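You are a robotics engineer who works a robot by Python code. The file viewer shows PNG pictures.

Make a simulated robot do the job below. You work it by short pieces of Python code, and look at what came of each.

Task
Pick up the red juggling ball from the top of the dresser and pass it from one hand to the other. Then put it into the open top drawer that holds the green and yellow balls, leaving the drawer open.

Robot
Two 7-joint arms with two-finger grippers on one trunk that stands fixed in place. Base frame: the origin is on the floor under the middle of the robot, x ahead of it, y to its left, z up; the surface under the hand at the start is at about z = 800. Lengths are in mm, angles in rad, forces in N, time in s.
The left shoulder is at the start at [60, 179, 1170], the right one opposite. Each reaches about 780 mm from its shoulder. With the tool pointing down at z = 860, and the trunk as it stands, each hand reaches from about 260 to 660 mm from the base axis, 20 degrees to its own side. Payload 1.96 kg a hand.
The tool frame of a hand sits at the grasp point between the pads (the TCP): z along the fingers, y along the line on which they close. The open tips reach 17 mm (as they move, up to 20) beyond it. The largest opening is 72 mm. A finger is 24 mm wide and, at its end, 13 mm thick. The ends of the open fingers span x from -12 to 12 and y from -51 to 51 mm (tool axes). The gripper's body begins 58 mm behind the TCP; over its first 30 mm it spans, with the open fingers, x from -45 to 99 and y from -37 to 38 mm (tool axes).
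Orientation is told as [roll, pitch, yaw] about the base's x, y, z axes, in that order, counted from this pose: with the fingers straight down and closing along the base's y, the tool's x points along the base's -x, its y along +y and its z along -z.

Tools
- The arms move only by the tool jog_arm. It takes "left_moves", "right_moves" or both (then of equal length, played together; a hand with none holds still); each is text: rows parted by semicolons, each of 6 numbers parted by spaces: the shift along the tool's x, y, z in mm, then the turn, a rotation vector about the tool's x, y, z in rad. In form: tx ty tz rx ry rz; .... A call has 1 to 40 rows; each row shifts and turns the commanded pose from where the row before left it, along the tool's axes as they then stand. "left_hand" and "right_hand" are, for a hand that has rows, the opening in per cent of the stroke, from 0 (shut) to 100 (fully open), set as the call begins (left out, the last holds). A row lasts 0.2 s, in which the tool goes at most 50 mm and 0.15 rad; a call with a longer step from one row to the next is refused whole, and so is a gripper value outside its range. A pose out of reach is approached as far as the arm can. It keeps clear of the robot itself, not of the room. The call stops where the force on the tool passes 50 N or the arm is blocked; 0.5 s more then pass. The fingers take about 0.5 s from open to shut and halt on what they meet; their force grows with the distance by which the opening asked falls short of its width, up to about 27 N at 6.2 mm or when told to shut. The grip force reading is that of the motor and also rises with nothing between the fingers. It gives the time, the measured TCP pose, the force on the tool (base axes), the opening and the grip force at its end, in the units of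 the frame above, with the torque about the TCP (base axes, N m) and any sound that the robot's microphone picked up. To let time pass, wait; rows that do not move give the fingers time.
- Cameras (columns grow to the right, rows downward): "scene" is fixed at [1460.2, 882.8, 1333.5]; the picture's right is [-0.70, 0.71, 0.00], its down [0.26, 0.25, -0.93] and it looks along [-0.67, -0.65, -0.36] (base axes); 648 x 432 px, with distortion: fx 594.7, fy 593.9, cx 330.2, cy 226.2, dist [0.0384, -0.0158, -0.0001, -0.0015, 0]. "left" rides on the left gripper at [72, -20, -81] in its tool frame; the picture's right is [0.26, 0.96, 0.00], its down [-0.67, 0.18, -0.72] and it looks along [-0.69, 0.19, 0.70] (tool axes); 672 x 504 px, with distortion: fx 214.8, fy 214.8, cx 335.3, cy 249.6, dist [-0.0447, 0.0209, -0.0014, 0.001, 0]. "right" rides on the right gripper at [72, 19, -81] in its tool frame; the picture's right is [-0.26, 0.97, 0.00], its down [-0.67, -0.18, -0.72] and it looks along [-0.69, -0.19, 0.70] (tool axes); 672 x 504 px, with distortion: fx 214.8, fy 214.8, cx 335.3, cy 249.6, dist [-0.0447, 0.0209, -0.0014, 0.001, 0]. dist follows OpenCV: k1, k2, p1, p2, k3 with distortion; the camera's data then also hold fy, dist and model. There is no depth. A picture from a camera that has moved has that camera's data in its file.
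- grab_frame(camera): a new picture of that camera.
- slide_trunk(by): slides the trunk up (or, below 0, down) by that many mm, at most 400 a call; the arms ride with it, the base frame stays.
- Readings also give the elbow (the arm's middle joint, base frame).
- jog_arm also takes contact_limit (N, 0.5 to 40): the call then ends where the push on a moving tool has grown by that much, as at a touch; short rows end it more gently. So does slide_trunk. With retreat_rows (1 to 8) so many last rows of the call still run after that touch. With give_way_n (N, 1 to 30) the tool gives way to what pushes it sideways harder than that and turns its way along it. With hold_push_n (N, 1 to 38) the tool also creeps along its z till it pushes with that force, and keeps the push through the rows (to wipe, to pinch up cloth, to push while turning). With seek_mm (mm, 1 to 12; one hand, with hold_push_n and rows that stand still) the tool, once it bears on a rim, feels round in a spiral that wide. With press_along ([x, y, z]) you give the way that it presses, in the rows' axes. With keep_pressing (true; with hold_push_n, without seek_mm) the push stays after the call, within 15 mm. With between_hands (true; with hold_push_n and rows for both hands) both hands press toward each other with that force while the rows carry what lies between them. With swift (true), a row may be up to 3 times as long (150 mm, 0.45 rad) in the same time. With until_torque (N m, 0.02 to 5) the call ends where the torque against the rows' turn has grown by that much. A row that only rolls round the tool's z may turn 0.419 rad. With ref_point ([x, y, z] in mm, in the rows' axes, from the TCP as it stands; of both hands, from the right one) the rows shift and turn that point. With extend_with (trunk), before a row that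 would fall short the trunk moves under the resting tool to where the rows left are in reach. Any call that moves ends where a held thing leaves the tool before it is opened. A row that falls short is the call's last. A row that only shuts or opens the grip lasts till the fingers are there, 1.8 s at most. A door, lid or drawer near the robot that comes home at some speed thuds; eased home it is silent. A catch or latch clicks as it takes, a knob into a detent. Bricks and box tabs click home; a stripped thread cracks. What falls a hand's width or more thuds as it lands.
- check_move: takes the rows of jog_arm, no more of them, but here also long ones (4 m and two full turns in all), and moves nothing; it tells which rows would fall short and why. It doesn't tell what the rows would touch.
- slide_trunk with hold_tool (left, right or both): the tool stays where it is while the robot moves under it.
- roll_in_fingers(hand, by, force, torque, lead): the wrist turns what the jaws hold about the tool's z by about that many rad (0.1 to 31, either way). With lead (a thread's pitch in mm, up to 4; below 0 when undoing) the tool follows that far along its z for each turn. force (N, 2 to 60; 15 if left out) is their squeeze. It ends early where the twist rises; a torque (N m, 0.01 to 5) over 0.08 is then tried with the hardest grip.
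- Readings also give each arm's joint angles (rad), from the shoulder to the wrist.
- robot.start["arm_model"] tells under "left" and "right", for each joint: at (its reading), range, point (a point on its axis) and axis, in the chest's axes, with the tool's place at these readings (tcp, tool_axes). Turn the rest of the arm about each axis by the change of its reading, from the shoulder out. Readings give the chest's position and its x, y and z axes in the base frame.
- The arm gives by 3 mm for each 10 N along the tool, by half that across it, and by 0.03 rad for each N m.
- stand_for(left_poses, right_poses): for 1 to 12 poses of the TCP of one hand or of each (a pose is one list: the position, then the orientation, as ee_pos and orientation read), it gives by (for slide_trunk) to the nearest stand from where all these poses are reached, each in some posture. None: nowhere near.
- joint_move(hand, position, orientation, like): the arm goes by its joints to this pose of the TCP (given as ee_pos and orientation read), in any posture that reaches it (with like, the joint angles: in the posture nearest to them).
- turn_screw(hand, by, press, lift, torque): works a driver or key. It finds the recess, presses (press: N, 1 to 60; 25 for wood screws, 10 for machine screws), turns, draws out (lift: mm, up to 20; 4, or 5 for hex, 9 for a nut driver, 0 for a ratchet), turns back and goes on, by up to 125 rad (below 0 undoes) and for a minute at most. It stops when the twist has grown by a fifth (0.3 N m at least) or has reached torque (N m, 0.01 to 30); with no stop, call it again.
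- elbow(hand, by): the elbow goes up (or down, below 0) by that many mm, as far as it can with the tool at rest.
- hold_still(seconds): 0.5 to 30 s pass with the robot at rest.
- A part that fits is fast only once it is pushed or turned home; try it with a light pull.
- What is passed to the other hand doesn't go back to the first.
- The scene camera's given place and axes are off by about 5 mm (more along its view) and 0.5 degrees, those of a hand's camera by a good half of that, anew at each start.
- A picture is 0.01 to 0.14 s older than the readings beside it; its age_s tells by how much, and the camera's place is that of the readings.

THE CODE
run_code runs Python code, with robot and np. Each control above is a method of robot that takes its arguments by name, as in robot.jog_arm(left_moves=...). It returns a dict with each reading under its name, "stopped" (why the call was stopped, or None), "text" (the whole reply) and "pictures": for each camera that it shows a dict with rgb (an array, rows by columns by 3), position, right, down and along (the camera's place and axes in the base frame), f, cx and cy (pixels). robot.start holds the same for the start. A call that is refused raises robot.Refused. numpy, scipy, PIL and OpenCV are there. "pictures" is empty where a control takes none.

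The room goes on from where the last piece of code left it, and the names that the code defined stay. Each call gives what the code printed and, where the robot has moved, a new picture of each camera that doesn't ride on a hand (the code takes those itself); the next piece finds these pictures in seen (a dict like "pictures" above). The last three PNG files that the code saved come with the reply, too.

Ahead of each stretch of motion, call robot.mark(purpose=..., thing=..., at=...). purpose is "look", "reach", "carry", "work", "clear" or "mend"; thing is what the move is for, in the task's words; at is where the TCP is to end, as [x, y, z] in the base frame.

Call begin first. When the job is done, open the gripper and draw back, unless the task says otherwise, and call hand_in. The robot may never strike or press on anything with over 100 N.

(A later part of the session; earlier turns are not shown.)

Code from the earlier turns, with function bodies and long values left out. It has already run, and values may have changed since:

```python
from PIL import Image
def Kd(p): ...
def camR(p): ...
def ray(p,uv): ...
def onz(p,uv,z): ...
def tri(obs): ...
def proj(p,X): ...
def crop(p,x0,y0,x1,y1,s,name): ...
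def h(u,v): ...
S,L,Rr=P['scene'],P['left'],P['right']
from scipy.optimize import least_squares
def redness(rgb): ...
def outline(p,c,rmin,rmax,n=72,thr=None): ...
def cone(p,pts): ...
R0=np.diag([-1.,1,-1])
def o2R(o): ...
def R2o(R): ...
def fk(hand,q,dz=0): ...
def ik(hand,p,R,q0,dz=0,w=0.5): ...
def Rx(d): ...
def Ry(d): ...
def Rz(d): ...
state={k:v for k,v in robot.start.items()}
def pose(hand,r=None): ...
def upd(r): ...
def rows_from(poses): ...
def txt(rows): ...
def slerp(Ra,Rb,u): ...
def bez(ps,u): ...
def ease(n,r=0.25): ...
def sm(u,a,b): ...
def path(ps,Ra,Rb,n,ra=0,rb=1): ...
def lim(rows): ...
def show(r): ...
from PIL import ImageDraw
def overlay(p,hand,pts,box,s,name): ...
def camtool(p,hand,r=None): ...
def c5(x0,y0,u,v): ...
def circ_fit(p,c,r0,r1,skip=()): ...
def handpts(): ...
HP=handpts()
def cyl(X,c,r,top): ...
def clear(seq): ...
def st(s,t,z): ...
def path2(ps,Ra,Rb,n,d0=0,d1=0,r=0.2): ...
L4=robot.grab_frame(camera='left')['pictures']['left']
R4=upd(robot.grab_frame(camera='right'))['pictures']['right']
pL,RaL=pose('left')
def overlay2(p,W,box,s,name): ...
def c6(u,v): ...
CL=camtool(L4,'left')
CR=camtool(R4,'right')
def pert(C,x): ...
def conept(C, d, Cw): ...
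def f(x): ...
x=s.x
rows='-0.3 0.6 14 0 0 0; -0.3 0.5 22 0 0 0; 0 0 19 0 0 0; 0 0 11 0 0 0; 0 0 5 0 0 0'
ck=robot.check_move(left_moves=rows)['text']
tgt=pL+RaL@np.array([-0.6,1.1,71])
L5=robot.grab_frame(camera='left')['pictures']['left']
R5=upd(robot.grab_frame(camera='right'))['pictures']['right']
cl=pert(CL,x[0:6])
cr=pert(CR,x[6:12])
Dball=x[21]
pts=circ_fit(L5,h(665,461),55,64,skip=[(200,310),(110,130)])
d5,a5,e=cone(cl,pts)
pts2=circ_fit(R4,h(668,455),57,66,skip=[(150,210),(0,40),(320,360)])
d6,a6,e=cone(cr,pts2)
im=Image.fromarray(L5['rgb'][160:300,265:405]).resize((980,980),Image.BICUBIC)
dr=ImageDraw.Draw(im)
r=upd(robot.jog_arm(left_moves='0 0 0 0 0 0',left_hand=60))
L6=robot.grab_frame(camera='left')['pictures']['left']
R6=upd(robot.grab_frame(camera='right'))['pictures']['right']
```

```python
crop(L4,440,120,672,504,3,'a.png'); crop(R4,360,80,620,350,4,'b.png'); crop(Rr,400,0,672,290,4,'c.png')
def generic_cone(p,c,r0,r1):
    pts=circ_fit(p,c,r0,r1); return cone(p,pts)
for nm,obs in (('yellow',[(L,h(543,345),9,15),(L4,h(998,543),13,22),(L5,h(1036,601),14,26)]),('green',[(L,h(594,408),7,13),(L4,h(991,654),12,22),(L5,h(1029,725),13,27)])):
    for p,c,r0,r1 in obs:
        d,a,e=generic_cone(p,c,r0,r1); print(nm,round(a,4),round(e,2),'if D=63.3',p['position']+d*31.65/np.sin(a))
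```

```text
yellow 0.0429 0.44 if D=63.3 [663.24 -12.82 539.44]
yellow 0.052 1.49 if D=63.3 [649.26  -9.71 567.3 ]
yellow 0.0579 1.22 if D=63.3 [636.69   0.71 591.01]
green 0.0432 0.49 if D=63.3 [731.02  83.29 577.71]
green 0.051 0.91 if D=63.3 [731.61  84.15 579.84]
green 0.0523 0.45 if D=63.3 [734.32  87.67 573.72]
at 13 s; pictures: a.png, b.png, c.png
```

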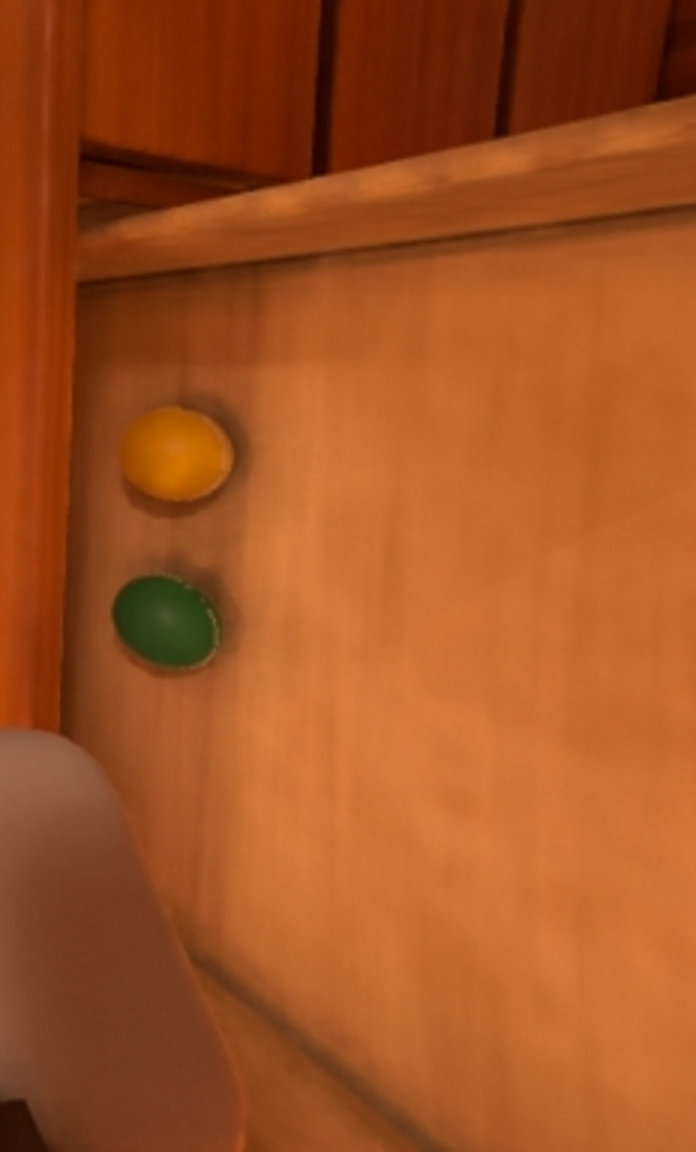

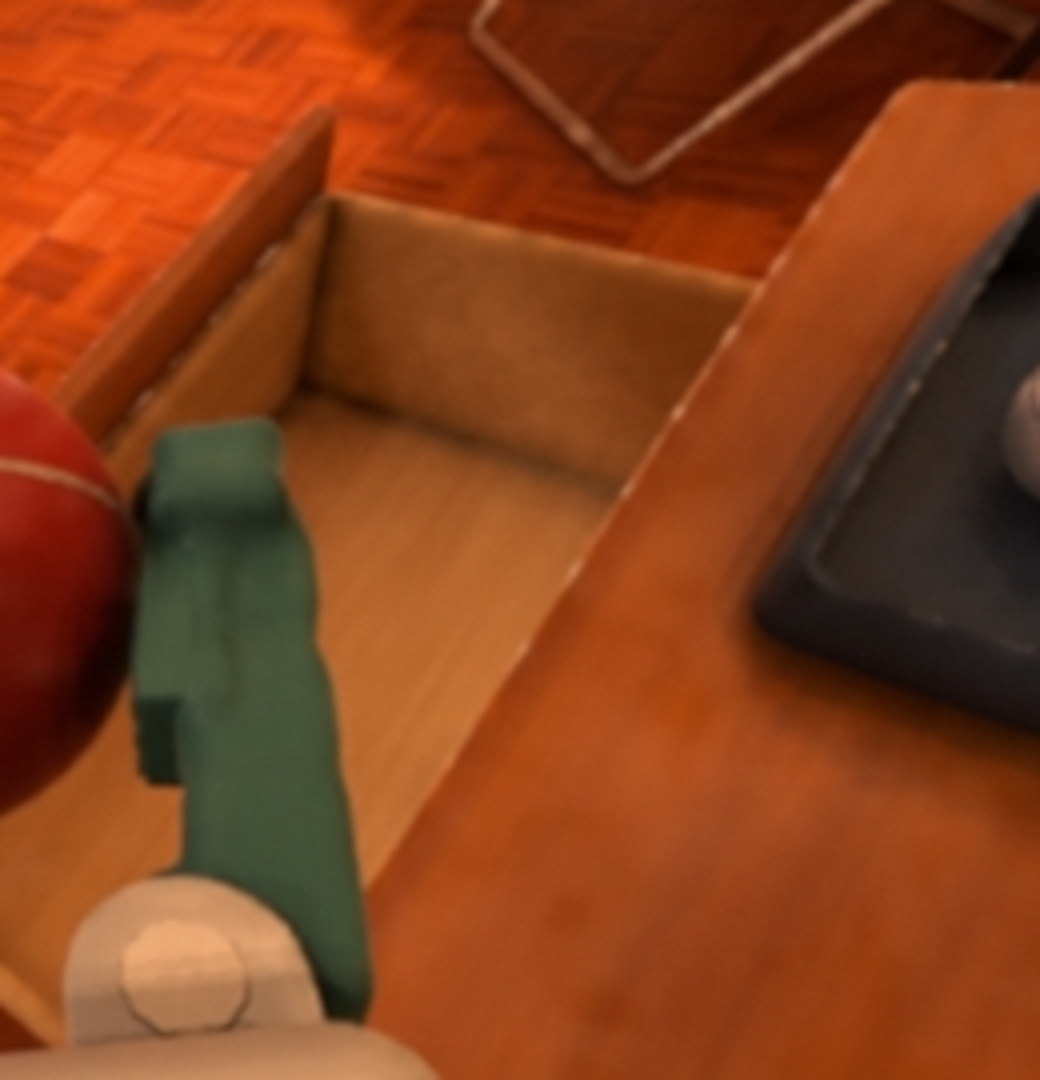

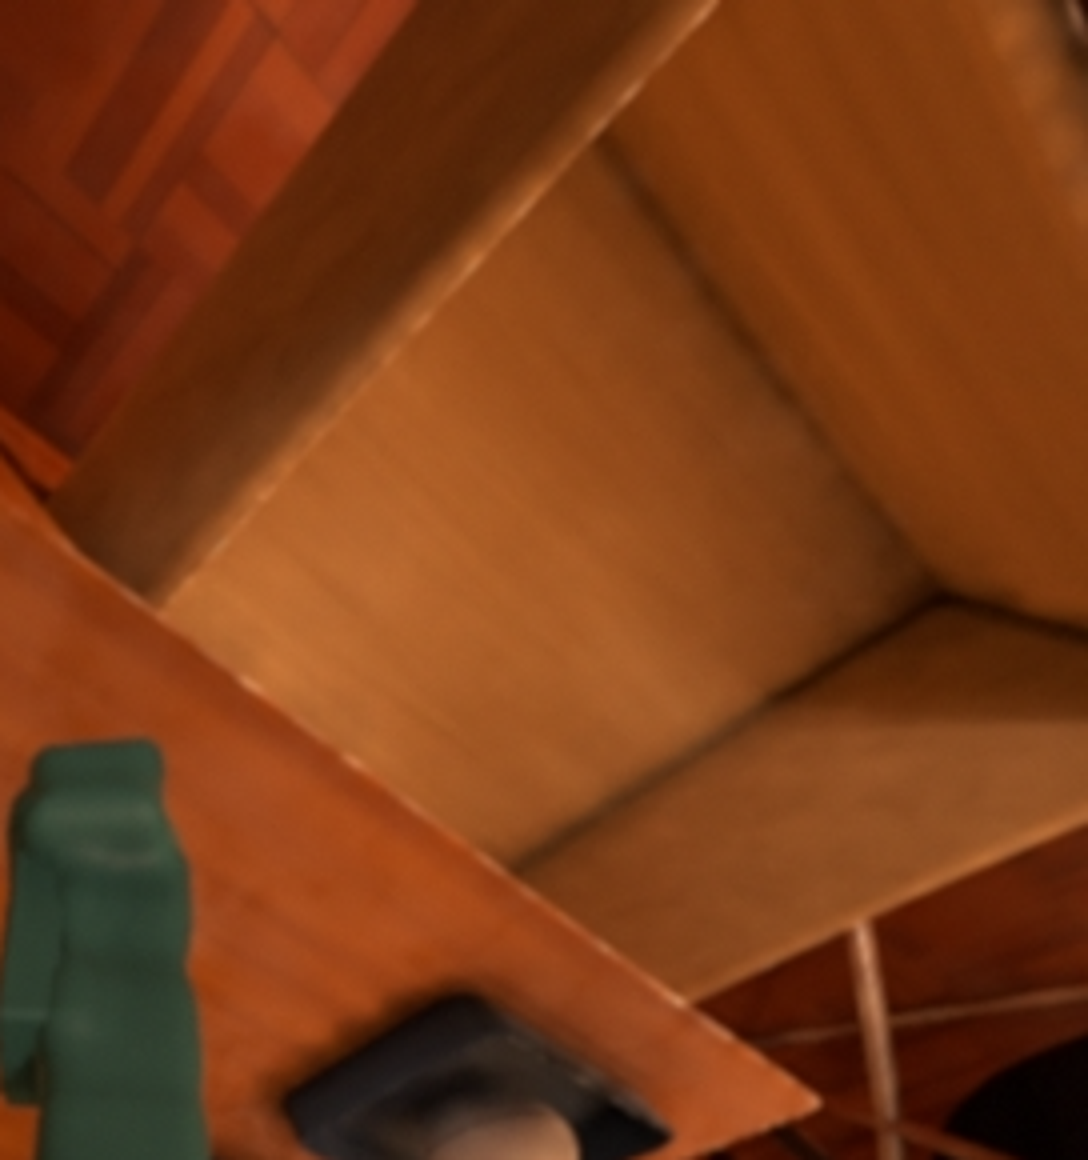

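```python
def cv(x0,y0,s): return lambda u,v:(x0+u/s-.5,y0+v/s-.5)
cS,cL,cL4,cR4,cRr=cv(320,220,5),cv(190,20,4),cv(440,120,3),cv(360,80,4),cv(400,0,4)
views={'S':S,'L':L,'L4':L4,'R4':R4,'Rr':Rr}
OB=[('S','nf',cS,[(130,478),(528,476)]),('S','ff',cS,[(528,478),(636,810)]),('S','nt',cS,[(110,198),(550,198)]),('S','ft',cS,[(90,820),(780,816)]),('S','e',cS,[(98,0),(134,712)]),('S','end',cS,[(134,712),(0,712)]),
('L','fa',cL,[(535,932),(850,800)]),('L','ft',cL,[(620,1022),(800,963)]),('L','nt',cL,[(140,485),(575,140)]),('L','e',cL,[(60,400),(545,945),(672,1100)]),
('L4','nf',cL4,[(80,283),(690,208)]),('L4','fa',cL4,[(195,957),(440,1150)]),('L4','e',cL4,[(80,100),(62,700)]),
('R4','fa',cR4,[(303,385),(620,495)]),('R4','ff',cR4,[(303,385)]),('R4','ft',cR4,[(335,198),(755,285)]),('R4','e',cR4,[(755,295),(530,650),(370,885),(905,84)]),('R4','end',cR4,[(905,82),(1035,86)]),
('Rr','fa',cRr,[(942,597),(515,875)]),('Rr','ff',cRr,[(942,597),(597,140)]),('Rr','nt',cRr,[(160,610),(718,3)]),('Rr','ft',cRr,[(690,998),(1085,817)]),('Rr','e',cRr,[(160,612),(690,1005),(822,1103)]),('Rr','end',cRr,[(822,1103),(700,1158)])]
PT=[('ball',[('S',h(496,440)),('L',h(276,424)),('Rr',h(754,533))]),('yel',[('L',h(543,345)),('L4',h(998,543))]),('grn',[('L',h(594,408)),('L4',h(991,654))]),('wh',[('S',h(572,560)),('L',h(582,573)),('Rr',h(1051,578))])]
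def g(y):
    ph,zf,zw,t0,t1,s0,se,zt,te=y[:9]; es=np.array([np.sin(ph),-np.cos(ph),0]); et=np.array([np.cos(ph),np.sin(ph),0]); ez=np.array([0,0,1.])
    LN={'nf':(t0*et+zf*ez,es),'fa':(t1*et+zf*ez,es),'ff':(s0*es+zf*ez,et),'nt':(t0*et+zw*ez,es),'ft':(t1*et+zw*ez,es),'e':(se*es+zt*ez,et),'end':(te*et+zt*ez,es)}
    V={}; r=[]
    for i,k in enumerate(views):
        d=y[9+6*i:15+6*i]; V[k]=pert(views[k],d); r+=[d[:3]/4,d[3:]/0.008]
    for k,ln,c,pts in OB:
        p0,dv=LN[ln]
        for q in pts:
            o,v=ray(V[k],c(*q)); n=np.cross(p0-o,dv); n/=np.linalg.norm(n); r.append([v@n*V[k]['f']/0.8])
    Q=y[39:].reshape(-1,3)
    for X,(nm,ob) in zip(Q,PT):
        for k,q in ob: r.append((proj(V[k],X)[0]-q)/0.6)
    r.append([(Q[0,2]-zt-31.7)/2,(Q[1,2]-zf-31.7)/3,(Q[2,2]-zf-31.7)/3])
    return np.concatenate([np.ravel(q) for q in r])
y0=np.r_[np.pi/4,580,727,320,795,165,380,803,860,np.zeros(30),644,-207,836,630,0,600,720,85,600,806,116,845]
s=least_squares(g,y0,x_scale='jac',loss='soft_l1'); y=s.x
cov=np.linalg.inv(s.jac.T@s.jac)
print('phi',np.degrees(y[0]),'zf,zw,t0,t1,s0,se,zt,te',y[1:9],np.sqrt(np.diag(cov))[1:9],2*s.cost); print(y[39:].reshape(-1,3)); print(y[9:39].reshape(-1,6)*[1,1,1,57,57,57]); print(s.fun.round(1))
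```

```text
phi 44.835677877214344 zf,zw,t0,t1,s0,se,zt,te [568.86 726.07 308.64 814.91 155.5  376.51 797.68 858.67] [4.49 3.68 3.32 3.71 4.37 3.55 3.58 4.31] 42.34537923078094
[[ 643.4  -206.65  834.83]
 [ 625.28   -0.86  600.76]
 [ 711.45   83.49  600.7 ]
 [ 805.7   116.73  842.16]]
[[ 0.47  0.46  2.21 -0.16 -0.23  0.16]
 [ 0.21 -2.41 -3.22  0.07  0.18  0.18]
 [ 0.61 -4.95  3.09 -0.06  0.37 -0.12]
 [-1.67  3.78 -2.25  0.17  0.17 -0.13]
 [ 0.26  2.26  0.09  0.12  0.61 -0.11]]
[ 0.1  0.1  0.6 -0.4 -0.5  0.3  0.1 -0.6 -0.8  0.2  0.4  0.4  0.2 -1.2  0.8 -0.1  0.8 -0.3 -0.4  0.9 -0.6  0.4  0.4 -0.3  0.1  0.6  0.   0.3  1.3 -0.2  0.2
  0.2  0.7 -0.5  0.8  0.2 -0.2 -0.1  0.3  0.7  0.   0.3 -1.2  0.3  0.6 -0.3 -2.  -0.3 -1.4 -2.4  0.3  0.1 -0.1 -0.8  0.5 -0.3 -2.   0.5  0.8 -0.3  0.1 -0.6
 -0.3  1.1 -0.1  0.  -0.2 -0.3  0.4 -0.1  0.1  0.2  1.7 -0.   0.4 -0.2  0.6 -0.1  0.6  0.4 -0.7 -0.6 -0.3  1.1 -2.1 -0.3  0.4 -0.3  0.2  0.2  0.1 -0.4  0.6
  0.4 -0.1 -0.3 -0.6  3.2  0.3 -0.5 -0.5  2.7  0.1  0. ]
at 13 s; pictures: none, as the robot has not moved
```

```python
pR,RaR=pose('right'); park=np.array([385,-115,1085.])
seqR=path2([pR,pR-70*RaR[:,2],pR-95*RaR[:,2],park],RaR,RaR,7)
rR=rows_from(seqR); print(lim(rR),rR[:,:3].round(1)); print(clear([(park-[0,0,dz],RaR) for dz in (0,130,160)]))
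ck=robot.check_move(right_moves=txt(rR))['text']; print(ck); assert 'every row' in ck
robot.mark(purpose='clear',thing='red juggling ball',at=park.tolist())
r=upd(robot.jog_arm(right_moves='0 0 0 0 0 0',right_hand=100)); show(r)
if r['stopped'] is None and r['right_gripper_width']>70 and 60<r['left_gripper_width']<68:
    r=upd(robot.jog_arm(right_moves=txt(rR))); show(r)
L7=upd(robot.grab_frame(camera='left'))['pictures']['left']
Image.fromarray(np.hstack([L6['rgb'],L7['rgb']])).save('a.png')
```

```text
(np.float64(30.0), np.float64(0.0)) [[  0.   -0.  -11. ]
 [  0.3  -0.6 -28.6]
 [  1.7  -3.7 -26.8]
 [  4.2  -9.3 -21.6]
 [  8.  -17.6 -18.5]
 [ 10.8 -23.7 -14.9]
 [  4.5 -10.   -5. ]]
[[173.74 177.31 250.37]
 [ 58.32 136.13 120.37]
 [ 40.62 136.11  90.37]]
every row is in reach
stopped None
clock 13.3
left [448.8, 24.4, 1024.2] [-1.309, -0.002, -0.001] F [0.2, 0.5, 1.0] T [0.01, -0.02, 0.01] w 65.0 g 26.7 q [0.932, 1.227, 1.028, 1.888, 0.463, 0.775, -0.604] elbow [237.7, 370.3, 1245.6]
right [448.7, 0.1, 1023.8] [-0.006, 1.309, -1.569] F [-0.8, -0.2, 0.4] T [0.02, 0.01, 0.04] w 71.9 g 0.1 q [0.792, 1.124, 0.927, 1.887, 0.696, 0.791, 0.824] elbow [256.3, -339.1, 1268.7]
chest [2.3, -0.5, 1171.0]
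stopped None
clock 15.2
left [449.6, 23.8, 1024.0] [-1.309, -0.002, -0.001] F [-0.9, 1.0, -0.3] T [0.04, -0.04, 0.0] w 65.0 g 26.6 q [0.93, 1.222, 1.031, 1.885, 0.466, 0.778, -0.599] elbow [238.5, 369.1, 1241.2]
right [385.1, -116.0, 1085.4] [-0.005, 1.305, -1.571] F [-1.0, 0.2, 0.0] T [0.03, -0.01, 0.02] w 71.9 g 0.1 q [1.405, 1.086, 1.223, 2.122, 0.311, 0.969, 1.112] elbow [132.6, -414.8, 1284.4]
chest [2.0, 0.1, 1168.1]
at 15 s; pictures: scene, a.png
```

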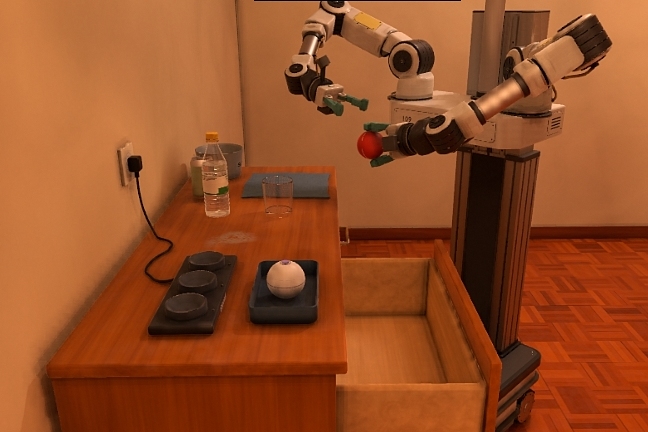

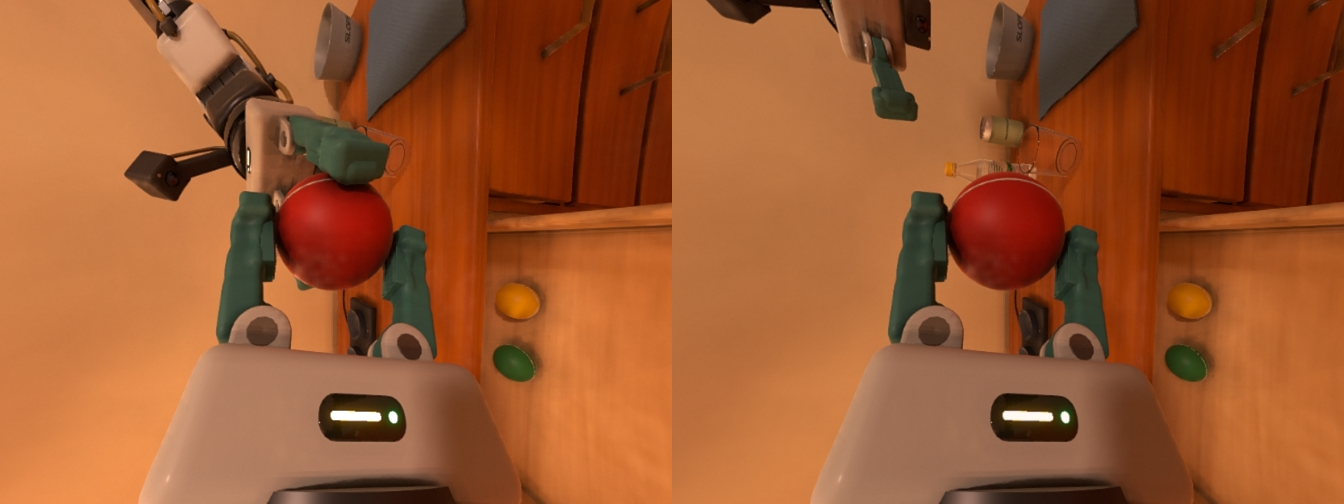

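```python
ph=y[0]; es=np.array([np.sin(ph),-np.cos(ph),0]); et=np.array([np.cos(ph),np.sin(ph),0])
def st(s,t,z): return s*es+t*et+np.array([0,0,z])
def boxd(X,lo,hi):
    d=np.maximum(np.array(lo)-X,X-np.array(hi)); return (np.linalg.norm(np.maximum(d,0),axis=1)+np.minimum(d.max(1),0)).min()
def clearD(seq):
    o=[]
    for p,R in seq:
        X=p+HP@R.T; Y=np.c_[X@es,X@et,X[:,2]]
        o.append((boxd(Y,[377,-300,770],[830,860,803]),boxd(Y,[125,285,550],[157,840,778]),boxd(Y,[150,295,550],[400,310,728])))
    return np.array(o)
Rd=Rz(np.degrees(ph))@Ry(-10)@R0
pL,RaL=pose('left'); A=st(268,495,770)
seqL=path2([pL,pL+[25,70,-10],st(268,490,930),A],RaL,Rd,16,0,2,0.2)
rL=rows_from(seqL); print(lim(rL)); C=clearD(seqL); print(C.T.round()); print(clearD([(st(268,495,z),Rd) for z in (700,650,610)]))
ck=robot.check_move(left_moves=txt(rL))['text']; print(ck)
print(robot.stand_for(left_poses=[list(st(268,495,605))+list(R2o(Rd))])['text'])
assert lim(rL)[1]<0.15 and lim(rL)[0]<50 and C.min()>35 and 'every row is in reach' in ck
robot.mark(purpose='carry',thing='red juggling ball',at=st(268,495,612).round().tolist())
r=upd(robot.jog_arm(left_moves=txt(rL))); show(r); print(A,R2o(Rd))
L8=upd(robot.grab_frame(camera='left'))['pictures']['left']
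Image.fromarray(L8['rgb']).resize((1344,1008),Image.LANCZOS).save('a.png')
```

```text
(np.float64(33.3), np.float64(0.139))
[[180. 180. 181. 183. 184. 184. 182. 179. 168. 142. 113.  85.  63.  58.  58.  58.  58.]
 [226. 227. 228. 224. 214. 202. 188. 173. 156. 137. 117.  95.  75.  62.  60.  60.  60.]
 [243. 243. 242. 241. 240. 237. 234. 230. 224. 218. 211. 202. 173. 146. 127. 116. 113.]]
[[54.   57.   78.35]
 [54.   56.   69.65]
 [54.   56.   68.4 ]]
every row is in reach
by: -300.0
stopped None
clock 19.5
left [539.7, 159.3, 769.8] [0.005, -0.172, 0.786] F [0.1, -0.4, -0.9] T [-0.01, -0.03, -0.03] w 65.0 g 26.7 q [-0.255, 1.311, -0.225, 1.321, 0.176, 0.426, 0.833] elbow [323.1, 114.6, 1204.8]
right [384.9, -116.6, 1085.8] [-0.008, 1.308, -1.571] F [-0.4, -0.6, 0.9] T [0.0, 0.0, 0.0] w 71.9 g 0.1 q [1.407, 1.086, 1.223, 2.124, 0.311, 0.97, 1.11] elbow [132.6, -414.8, 1284.4]
chest [2.4, -1.8, 1168.3]
[539.98 158.97 770.  ] [ 0.   -0.17  0.78]
at 20 s; pictures: scene, a.png
```

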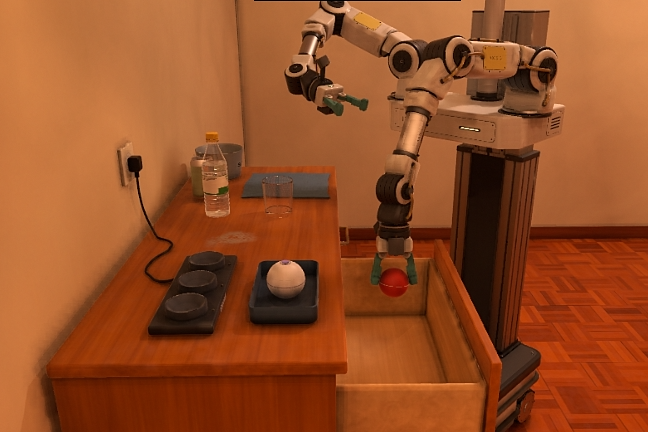

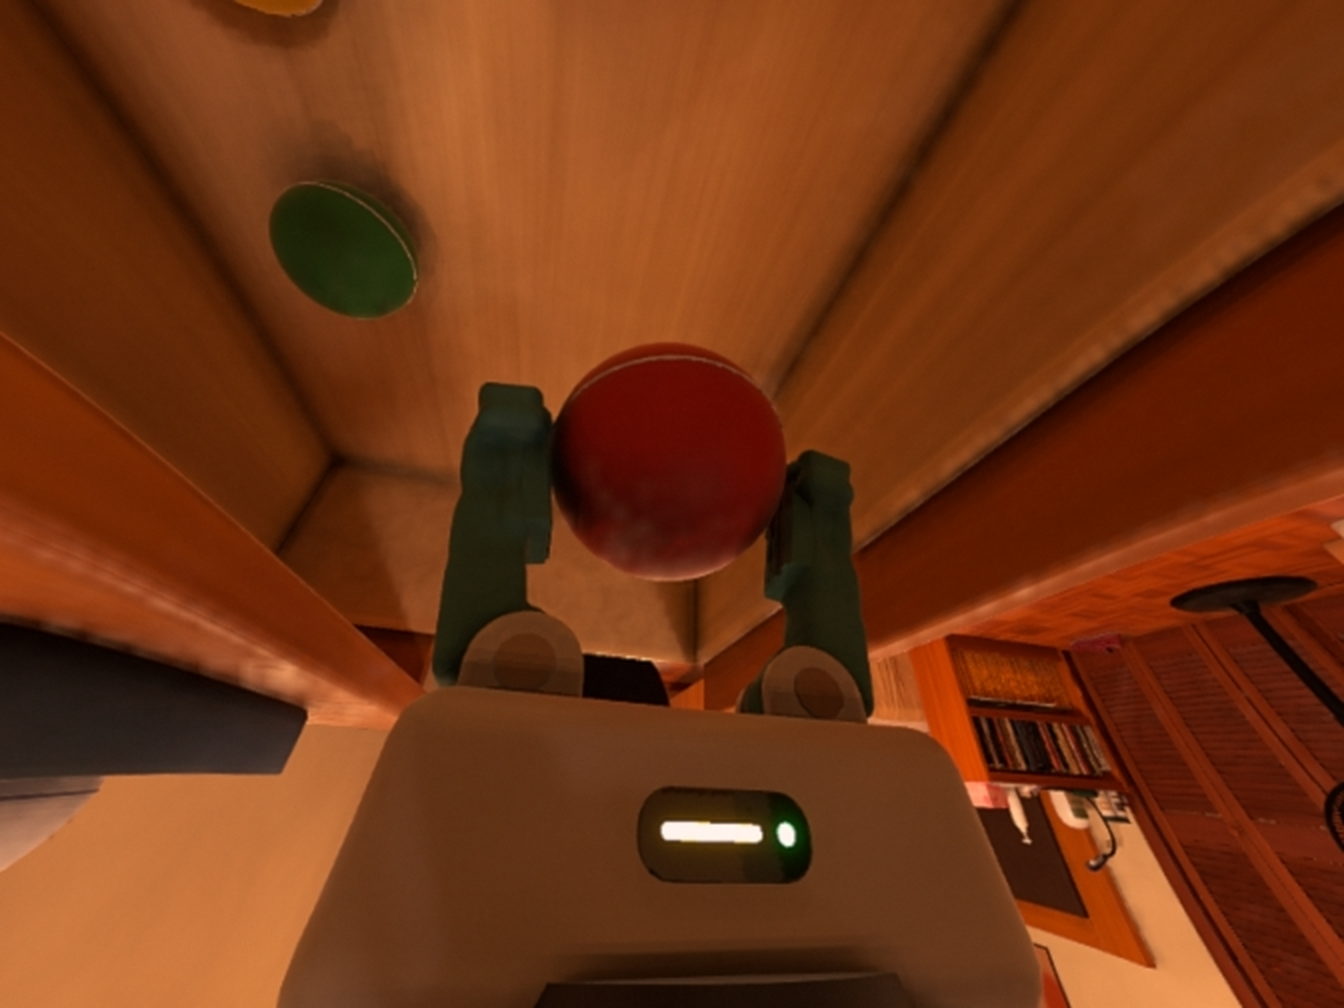

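```python
mp=[h(*q) for q in [(269,225),(285,190),(320,181),(370,197),(405,230),(418,275),(405,307),(368,319),(320,305),(283,268)]]
d,a,e=cone(L8,np.array(mp)); print(a,e,L8['position']+d*31.65/np.sin(a))
u8=proj(L8,L8['position']+100*d)[0]
print(tri([(L8,u8),(L,h(594,408)),(L4,h(991,654))]))
for z in (550,570,590):
    print(z,[(round(onz(L8,h(*q),z)@es),round(onz(L8,h(*q),z)@et)) for q in [(1020,0),(780,385),(335,458),(450,480)]])
print('panel',[(round(onz(L8,h(*q),775)@es)) for q in [(1344,465),(900,635)]])
print(state['left_wrist_force'])
```

```text
0.10112470631329791 0.2724591678259113 [707.78  91.06 607.93]
(array([714.24,  88.37, 600.86]), [2.9, 4.1, 1.3])
550 [(147, 404), (148, 622), (566, 857), (444, 858)]
570 [(156, 404), (157, 608), (546, 826), (433, 827)]
590 [(166, 405), (167, 593), (527, 795), (422, 796)]
panel [138, 141]
[0.1, -0.4, -0.9]
at 20 s; pictures: none, as the robot has not moved
```

```python
r=upd(robot.slide_trunk(by=-135)); show(r)
if r['stopped'] is None:
    pL,RaL=pose('left')
    v=RaL.T@np.array([0,0,-1.]); rows=np.array([np.r_[v*k,0,0,0] for k in (5,5,4,4,3,3,3,3,3,3)])
    ck=robot.check_move(left_moves=txt(rows))['text']; print(ck)
    if 'every row' in ck:
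        r=upd(robot.jog_arm(left_moves=txt(rows),contact_limit=3)); show(r)
L9=upd(robot.grab_frame(camera='left'))['pictures']['left']
Image.fromarray(L9['rgb']).resize((1344,1008),Image.LANCZOS).save('a.png')
```

```text
stopped None
clock 21.8
left [538.6, 158.4, 635.1] [0.002, -0.174, 0.783] F [-0.8, -0.9, 0.4] T [0.0, 0.0, 0.02] w 65.0 g 27.0 q [-0.255, 1.321, -0.225, 1.311, 0.176, 0.428, 0.836] elbow [323.4, 119.7, 1072.2]
right [384.6, -116.6, 949.6] [-0.008, 1.308, -1.571] F [0.3, -0.1, 0.0] T [0.01, -0.01, -0.02] w 71.9 g 0.2 q [1.412, 1.112, 1.229, 2.122, 0.279, 0.96, 1.129] elbow [130.7, -418.3, 1147.5]
chest [2.1, -0.7, 1036.5]
every row is in reach
stopped stopped in row 7 (left hand): the force on the tool changed by as much as was asked; the commanded pose now lies on the row's line, as far along as the tool got
clock 23.6
left [539.8, 159.1, 614.5] [0.002, -0.174, 0.783] F [0.0, -0.8, 0.7] T [0.02, -0.03, -0.02] w 65.0 g 27.2 q [-0.248, 1.395, -0.223, 1.243, 0.18, 0.421, 0.841] elbow [325.1, 120.6, 1051.0]
right [385.3, -116.5, 949.5] [-0.008, 1.308, -1.571] F [-1.2, -0.8, 0.5] T [-0.01, -0.01, 0.02] w 71.9 g 0.1 q [1.408, 1.114, 1.229, 2.121, 0.279, 0.96, 1.129] elbow [131.9, -416.0, 1147.9]
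chest [2.1, -0.8, 1036.4]
at 24 s; pictures: scene, a.png
```

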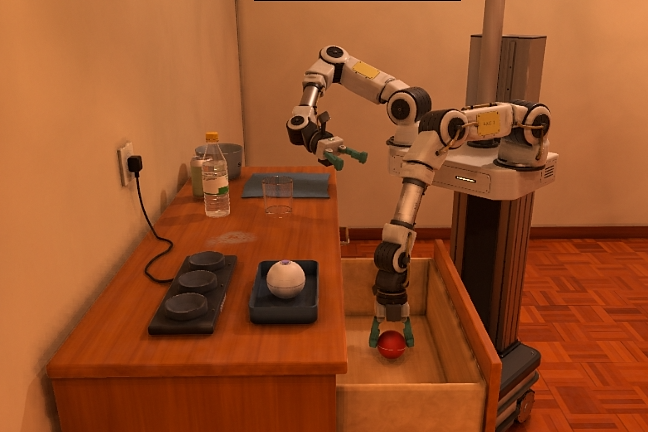

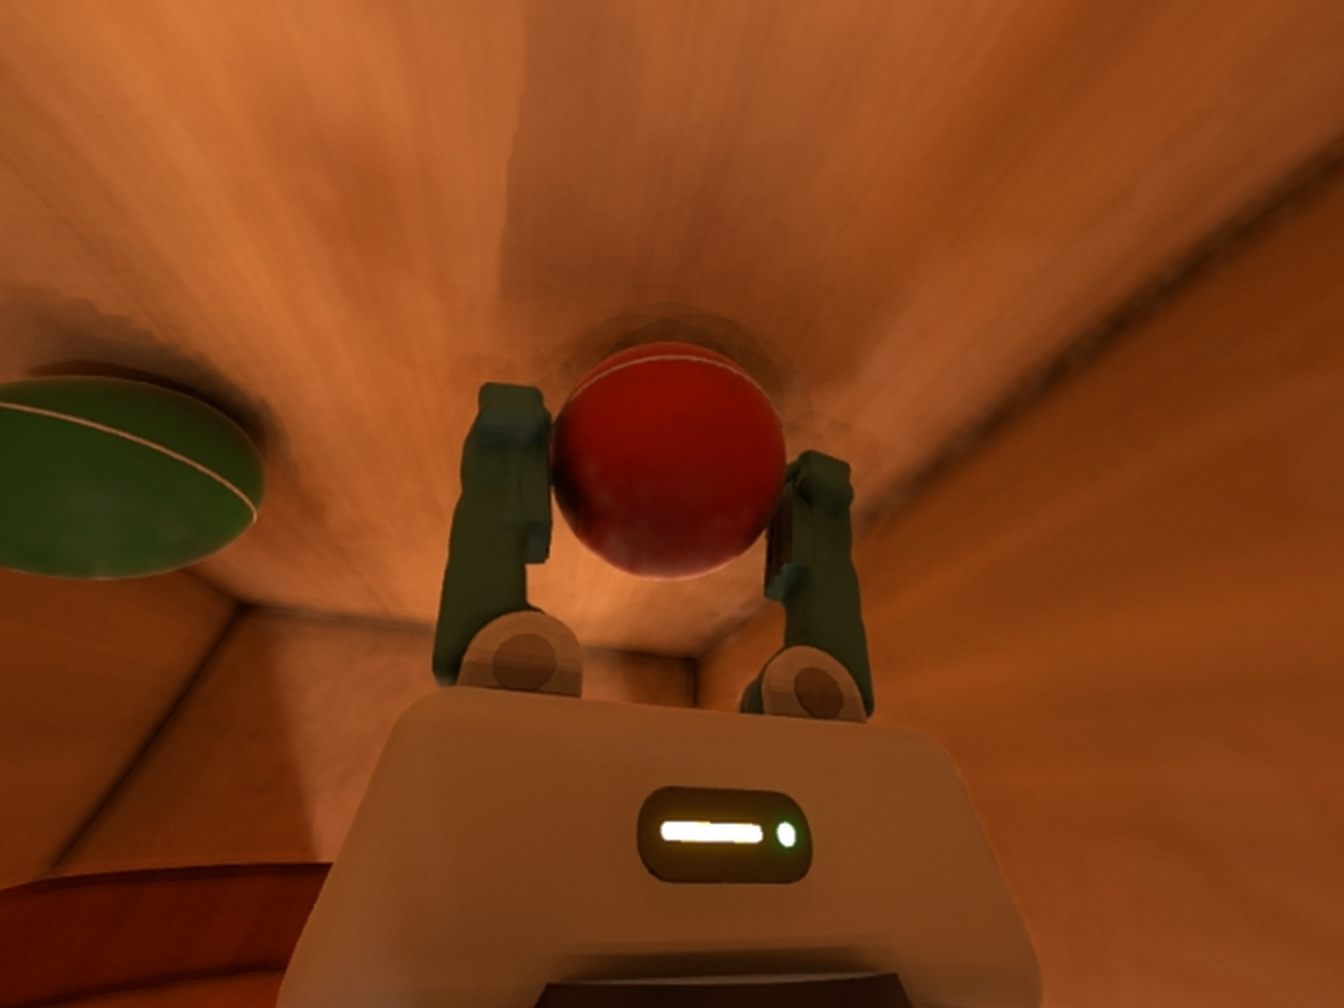

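```python
pL,RaL=pose('left'); up=st(262,465,880)
seqL=path2([pL,pL-90*RaL[:,2],up-[0,0,80],up],RaL,RaL,9)
rL=rows_from(seqL); print(lim(rL),clearD(seqL).min(0))
ck=robot.check_move(left_moves=txt(rL))['text']; print(ck); assert 'every row' in ck and lim(rL)[0]<50
robot.mark(purpose='clear',thing='red juggling ball',at=up.round().tolist())
r=upd(robot.jog_arm(left_moves='0 0 0 0 0 0',left_hand=100)); show(r)
if r['stopped'] is None and r['left_gripper_width']>70:
    r=upd(robot.jog_arm(left_moves=txt(rL))); show(r); print([l for l in r['text'].splitlines() if 'sound' in l.lower() or 'heard' in l.lower()])
L10=upd(robot.grab_frame(camera='left'))['pictures']['left']
Image.fromarray(L10['rgb']).resize((1344,1008),Image.LANCZOS).save('a.png')
S10=robot.grab_frame(camera='scene')['pictures']['scene']
Image.fromarray(np.hstack([S['rgb'],S10['rgb']])).save('b.png')
```

```text
(np.float64(40.8), np.float64(0.0)) [53.83 54.95 63.69]
every row is in reach
stopped None
clock 24.2
left [539.6, 157.8, 614.9] [0.002, -0.174, 0.783] F [0.0, 0.1, -0.1] T [-0.01, 0.03, 0.02] w 72.2 g 0.1 q [-0.25, 1.393, -0.225, 1.246, 0.18, 0.421, 0.843] elbow [326.1, 119.0, 1052.3]
right [385.2, -116.5, 949.5] [-0.008, 1.308, -1.571] F [-0.3, -0.9, 0.0] T [-0.01, 0.04, 0.0] w 71.9 g 0.0 q [1.408, 1.114, 1.229, 2.121, 0.279, 0.96, 1.129] elbow [131.9, -416.0, 1147.9]
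chest [2.0, -0.8, 1036.4]
stopped None
clock 26.4
left [513.9, 140.7, 879.3] [0.004, -0.172, 0.786] F [0.0, -0.2, -0.1] T [-0.01, -0.03, 0.02] w 72.2 g 0.1 q [-0.422, 0.599, -0.358, 1.719, 0.087, 0.75, 0.859] elbow [227.9, 113.2, 1242.1]
right [385.3, -116.5, 949.4] [-0.008, 1.308, -1.571] F [-0.2, -0.1, 0.0] T [-0.01, 0.02, -0.01] w 71.9 g 0.1 q [1.407, 1.115, 1.227, 2.119, 0.279, 0.96, 1.129] elbow [134.7, -419.2, 1144.1]
chest [1.7, -0.9, 1036.4]
[]
at 26 s; pictures: scene, a.png, b.png
```

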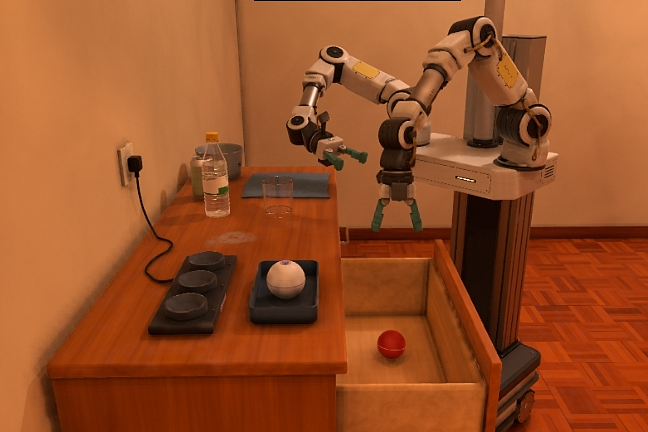

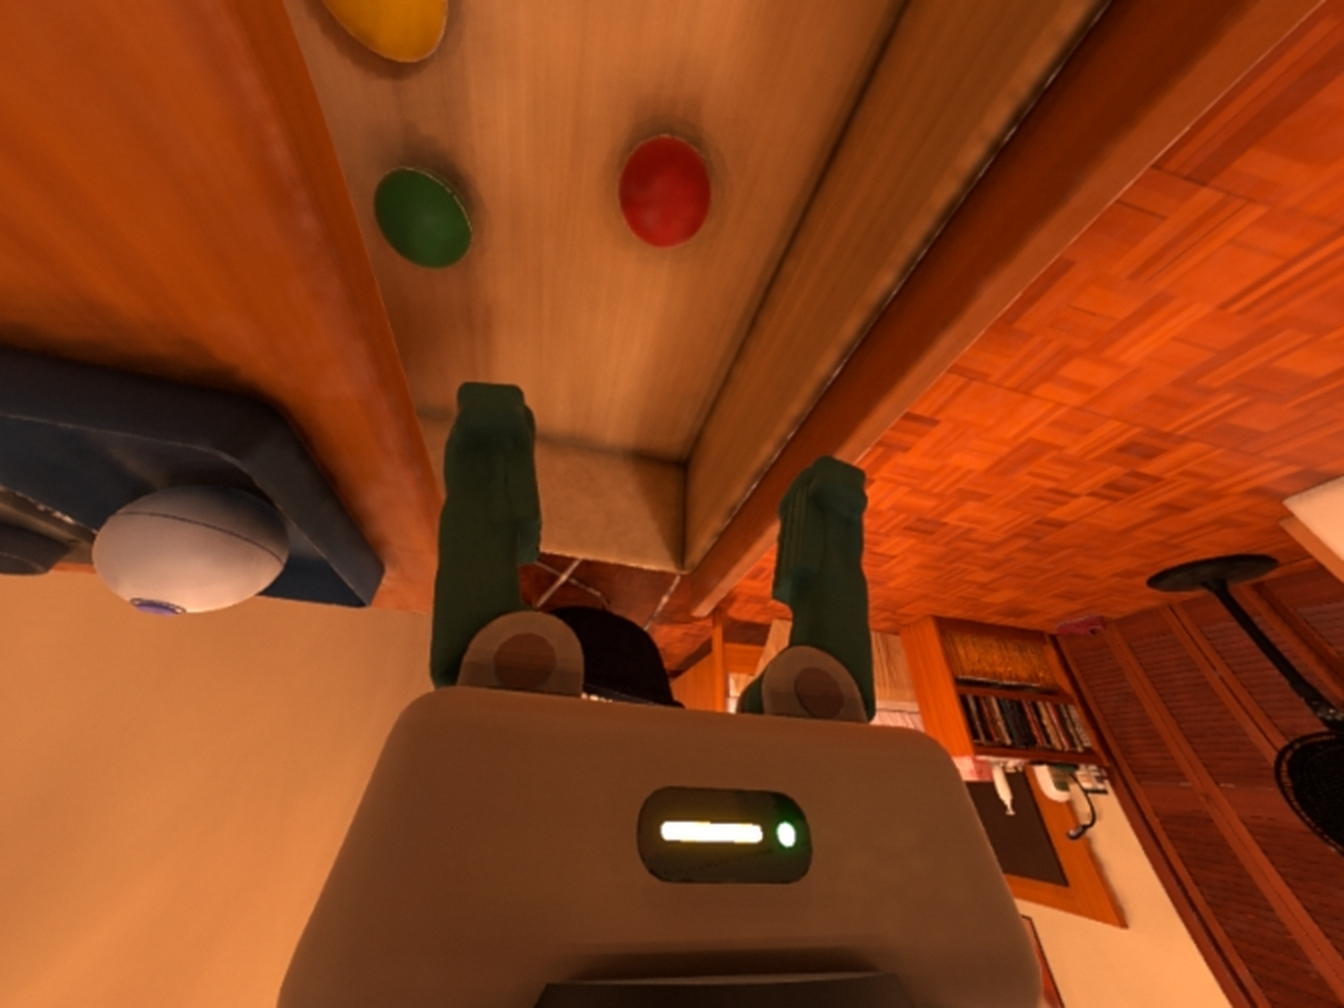

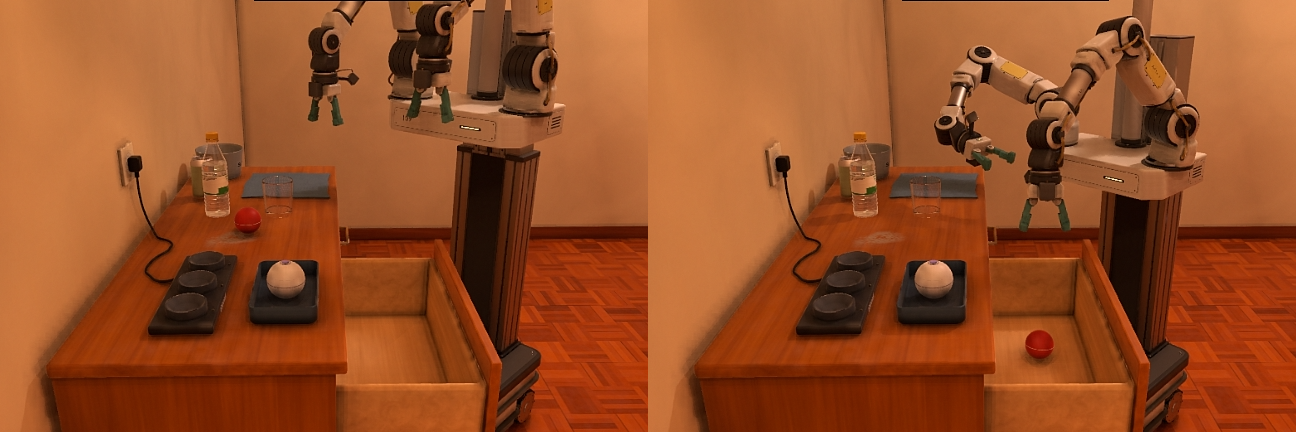

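Request:
hand_in()

```text
Handed in.
```

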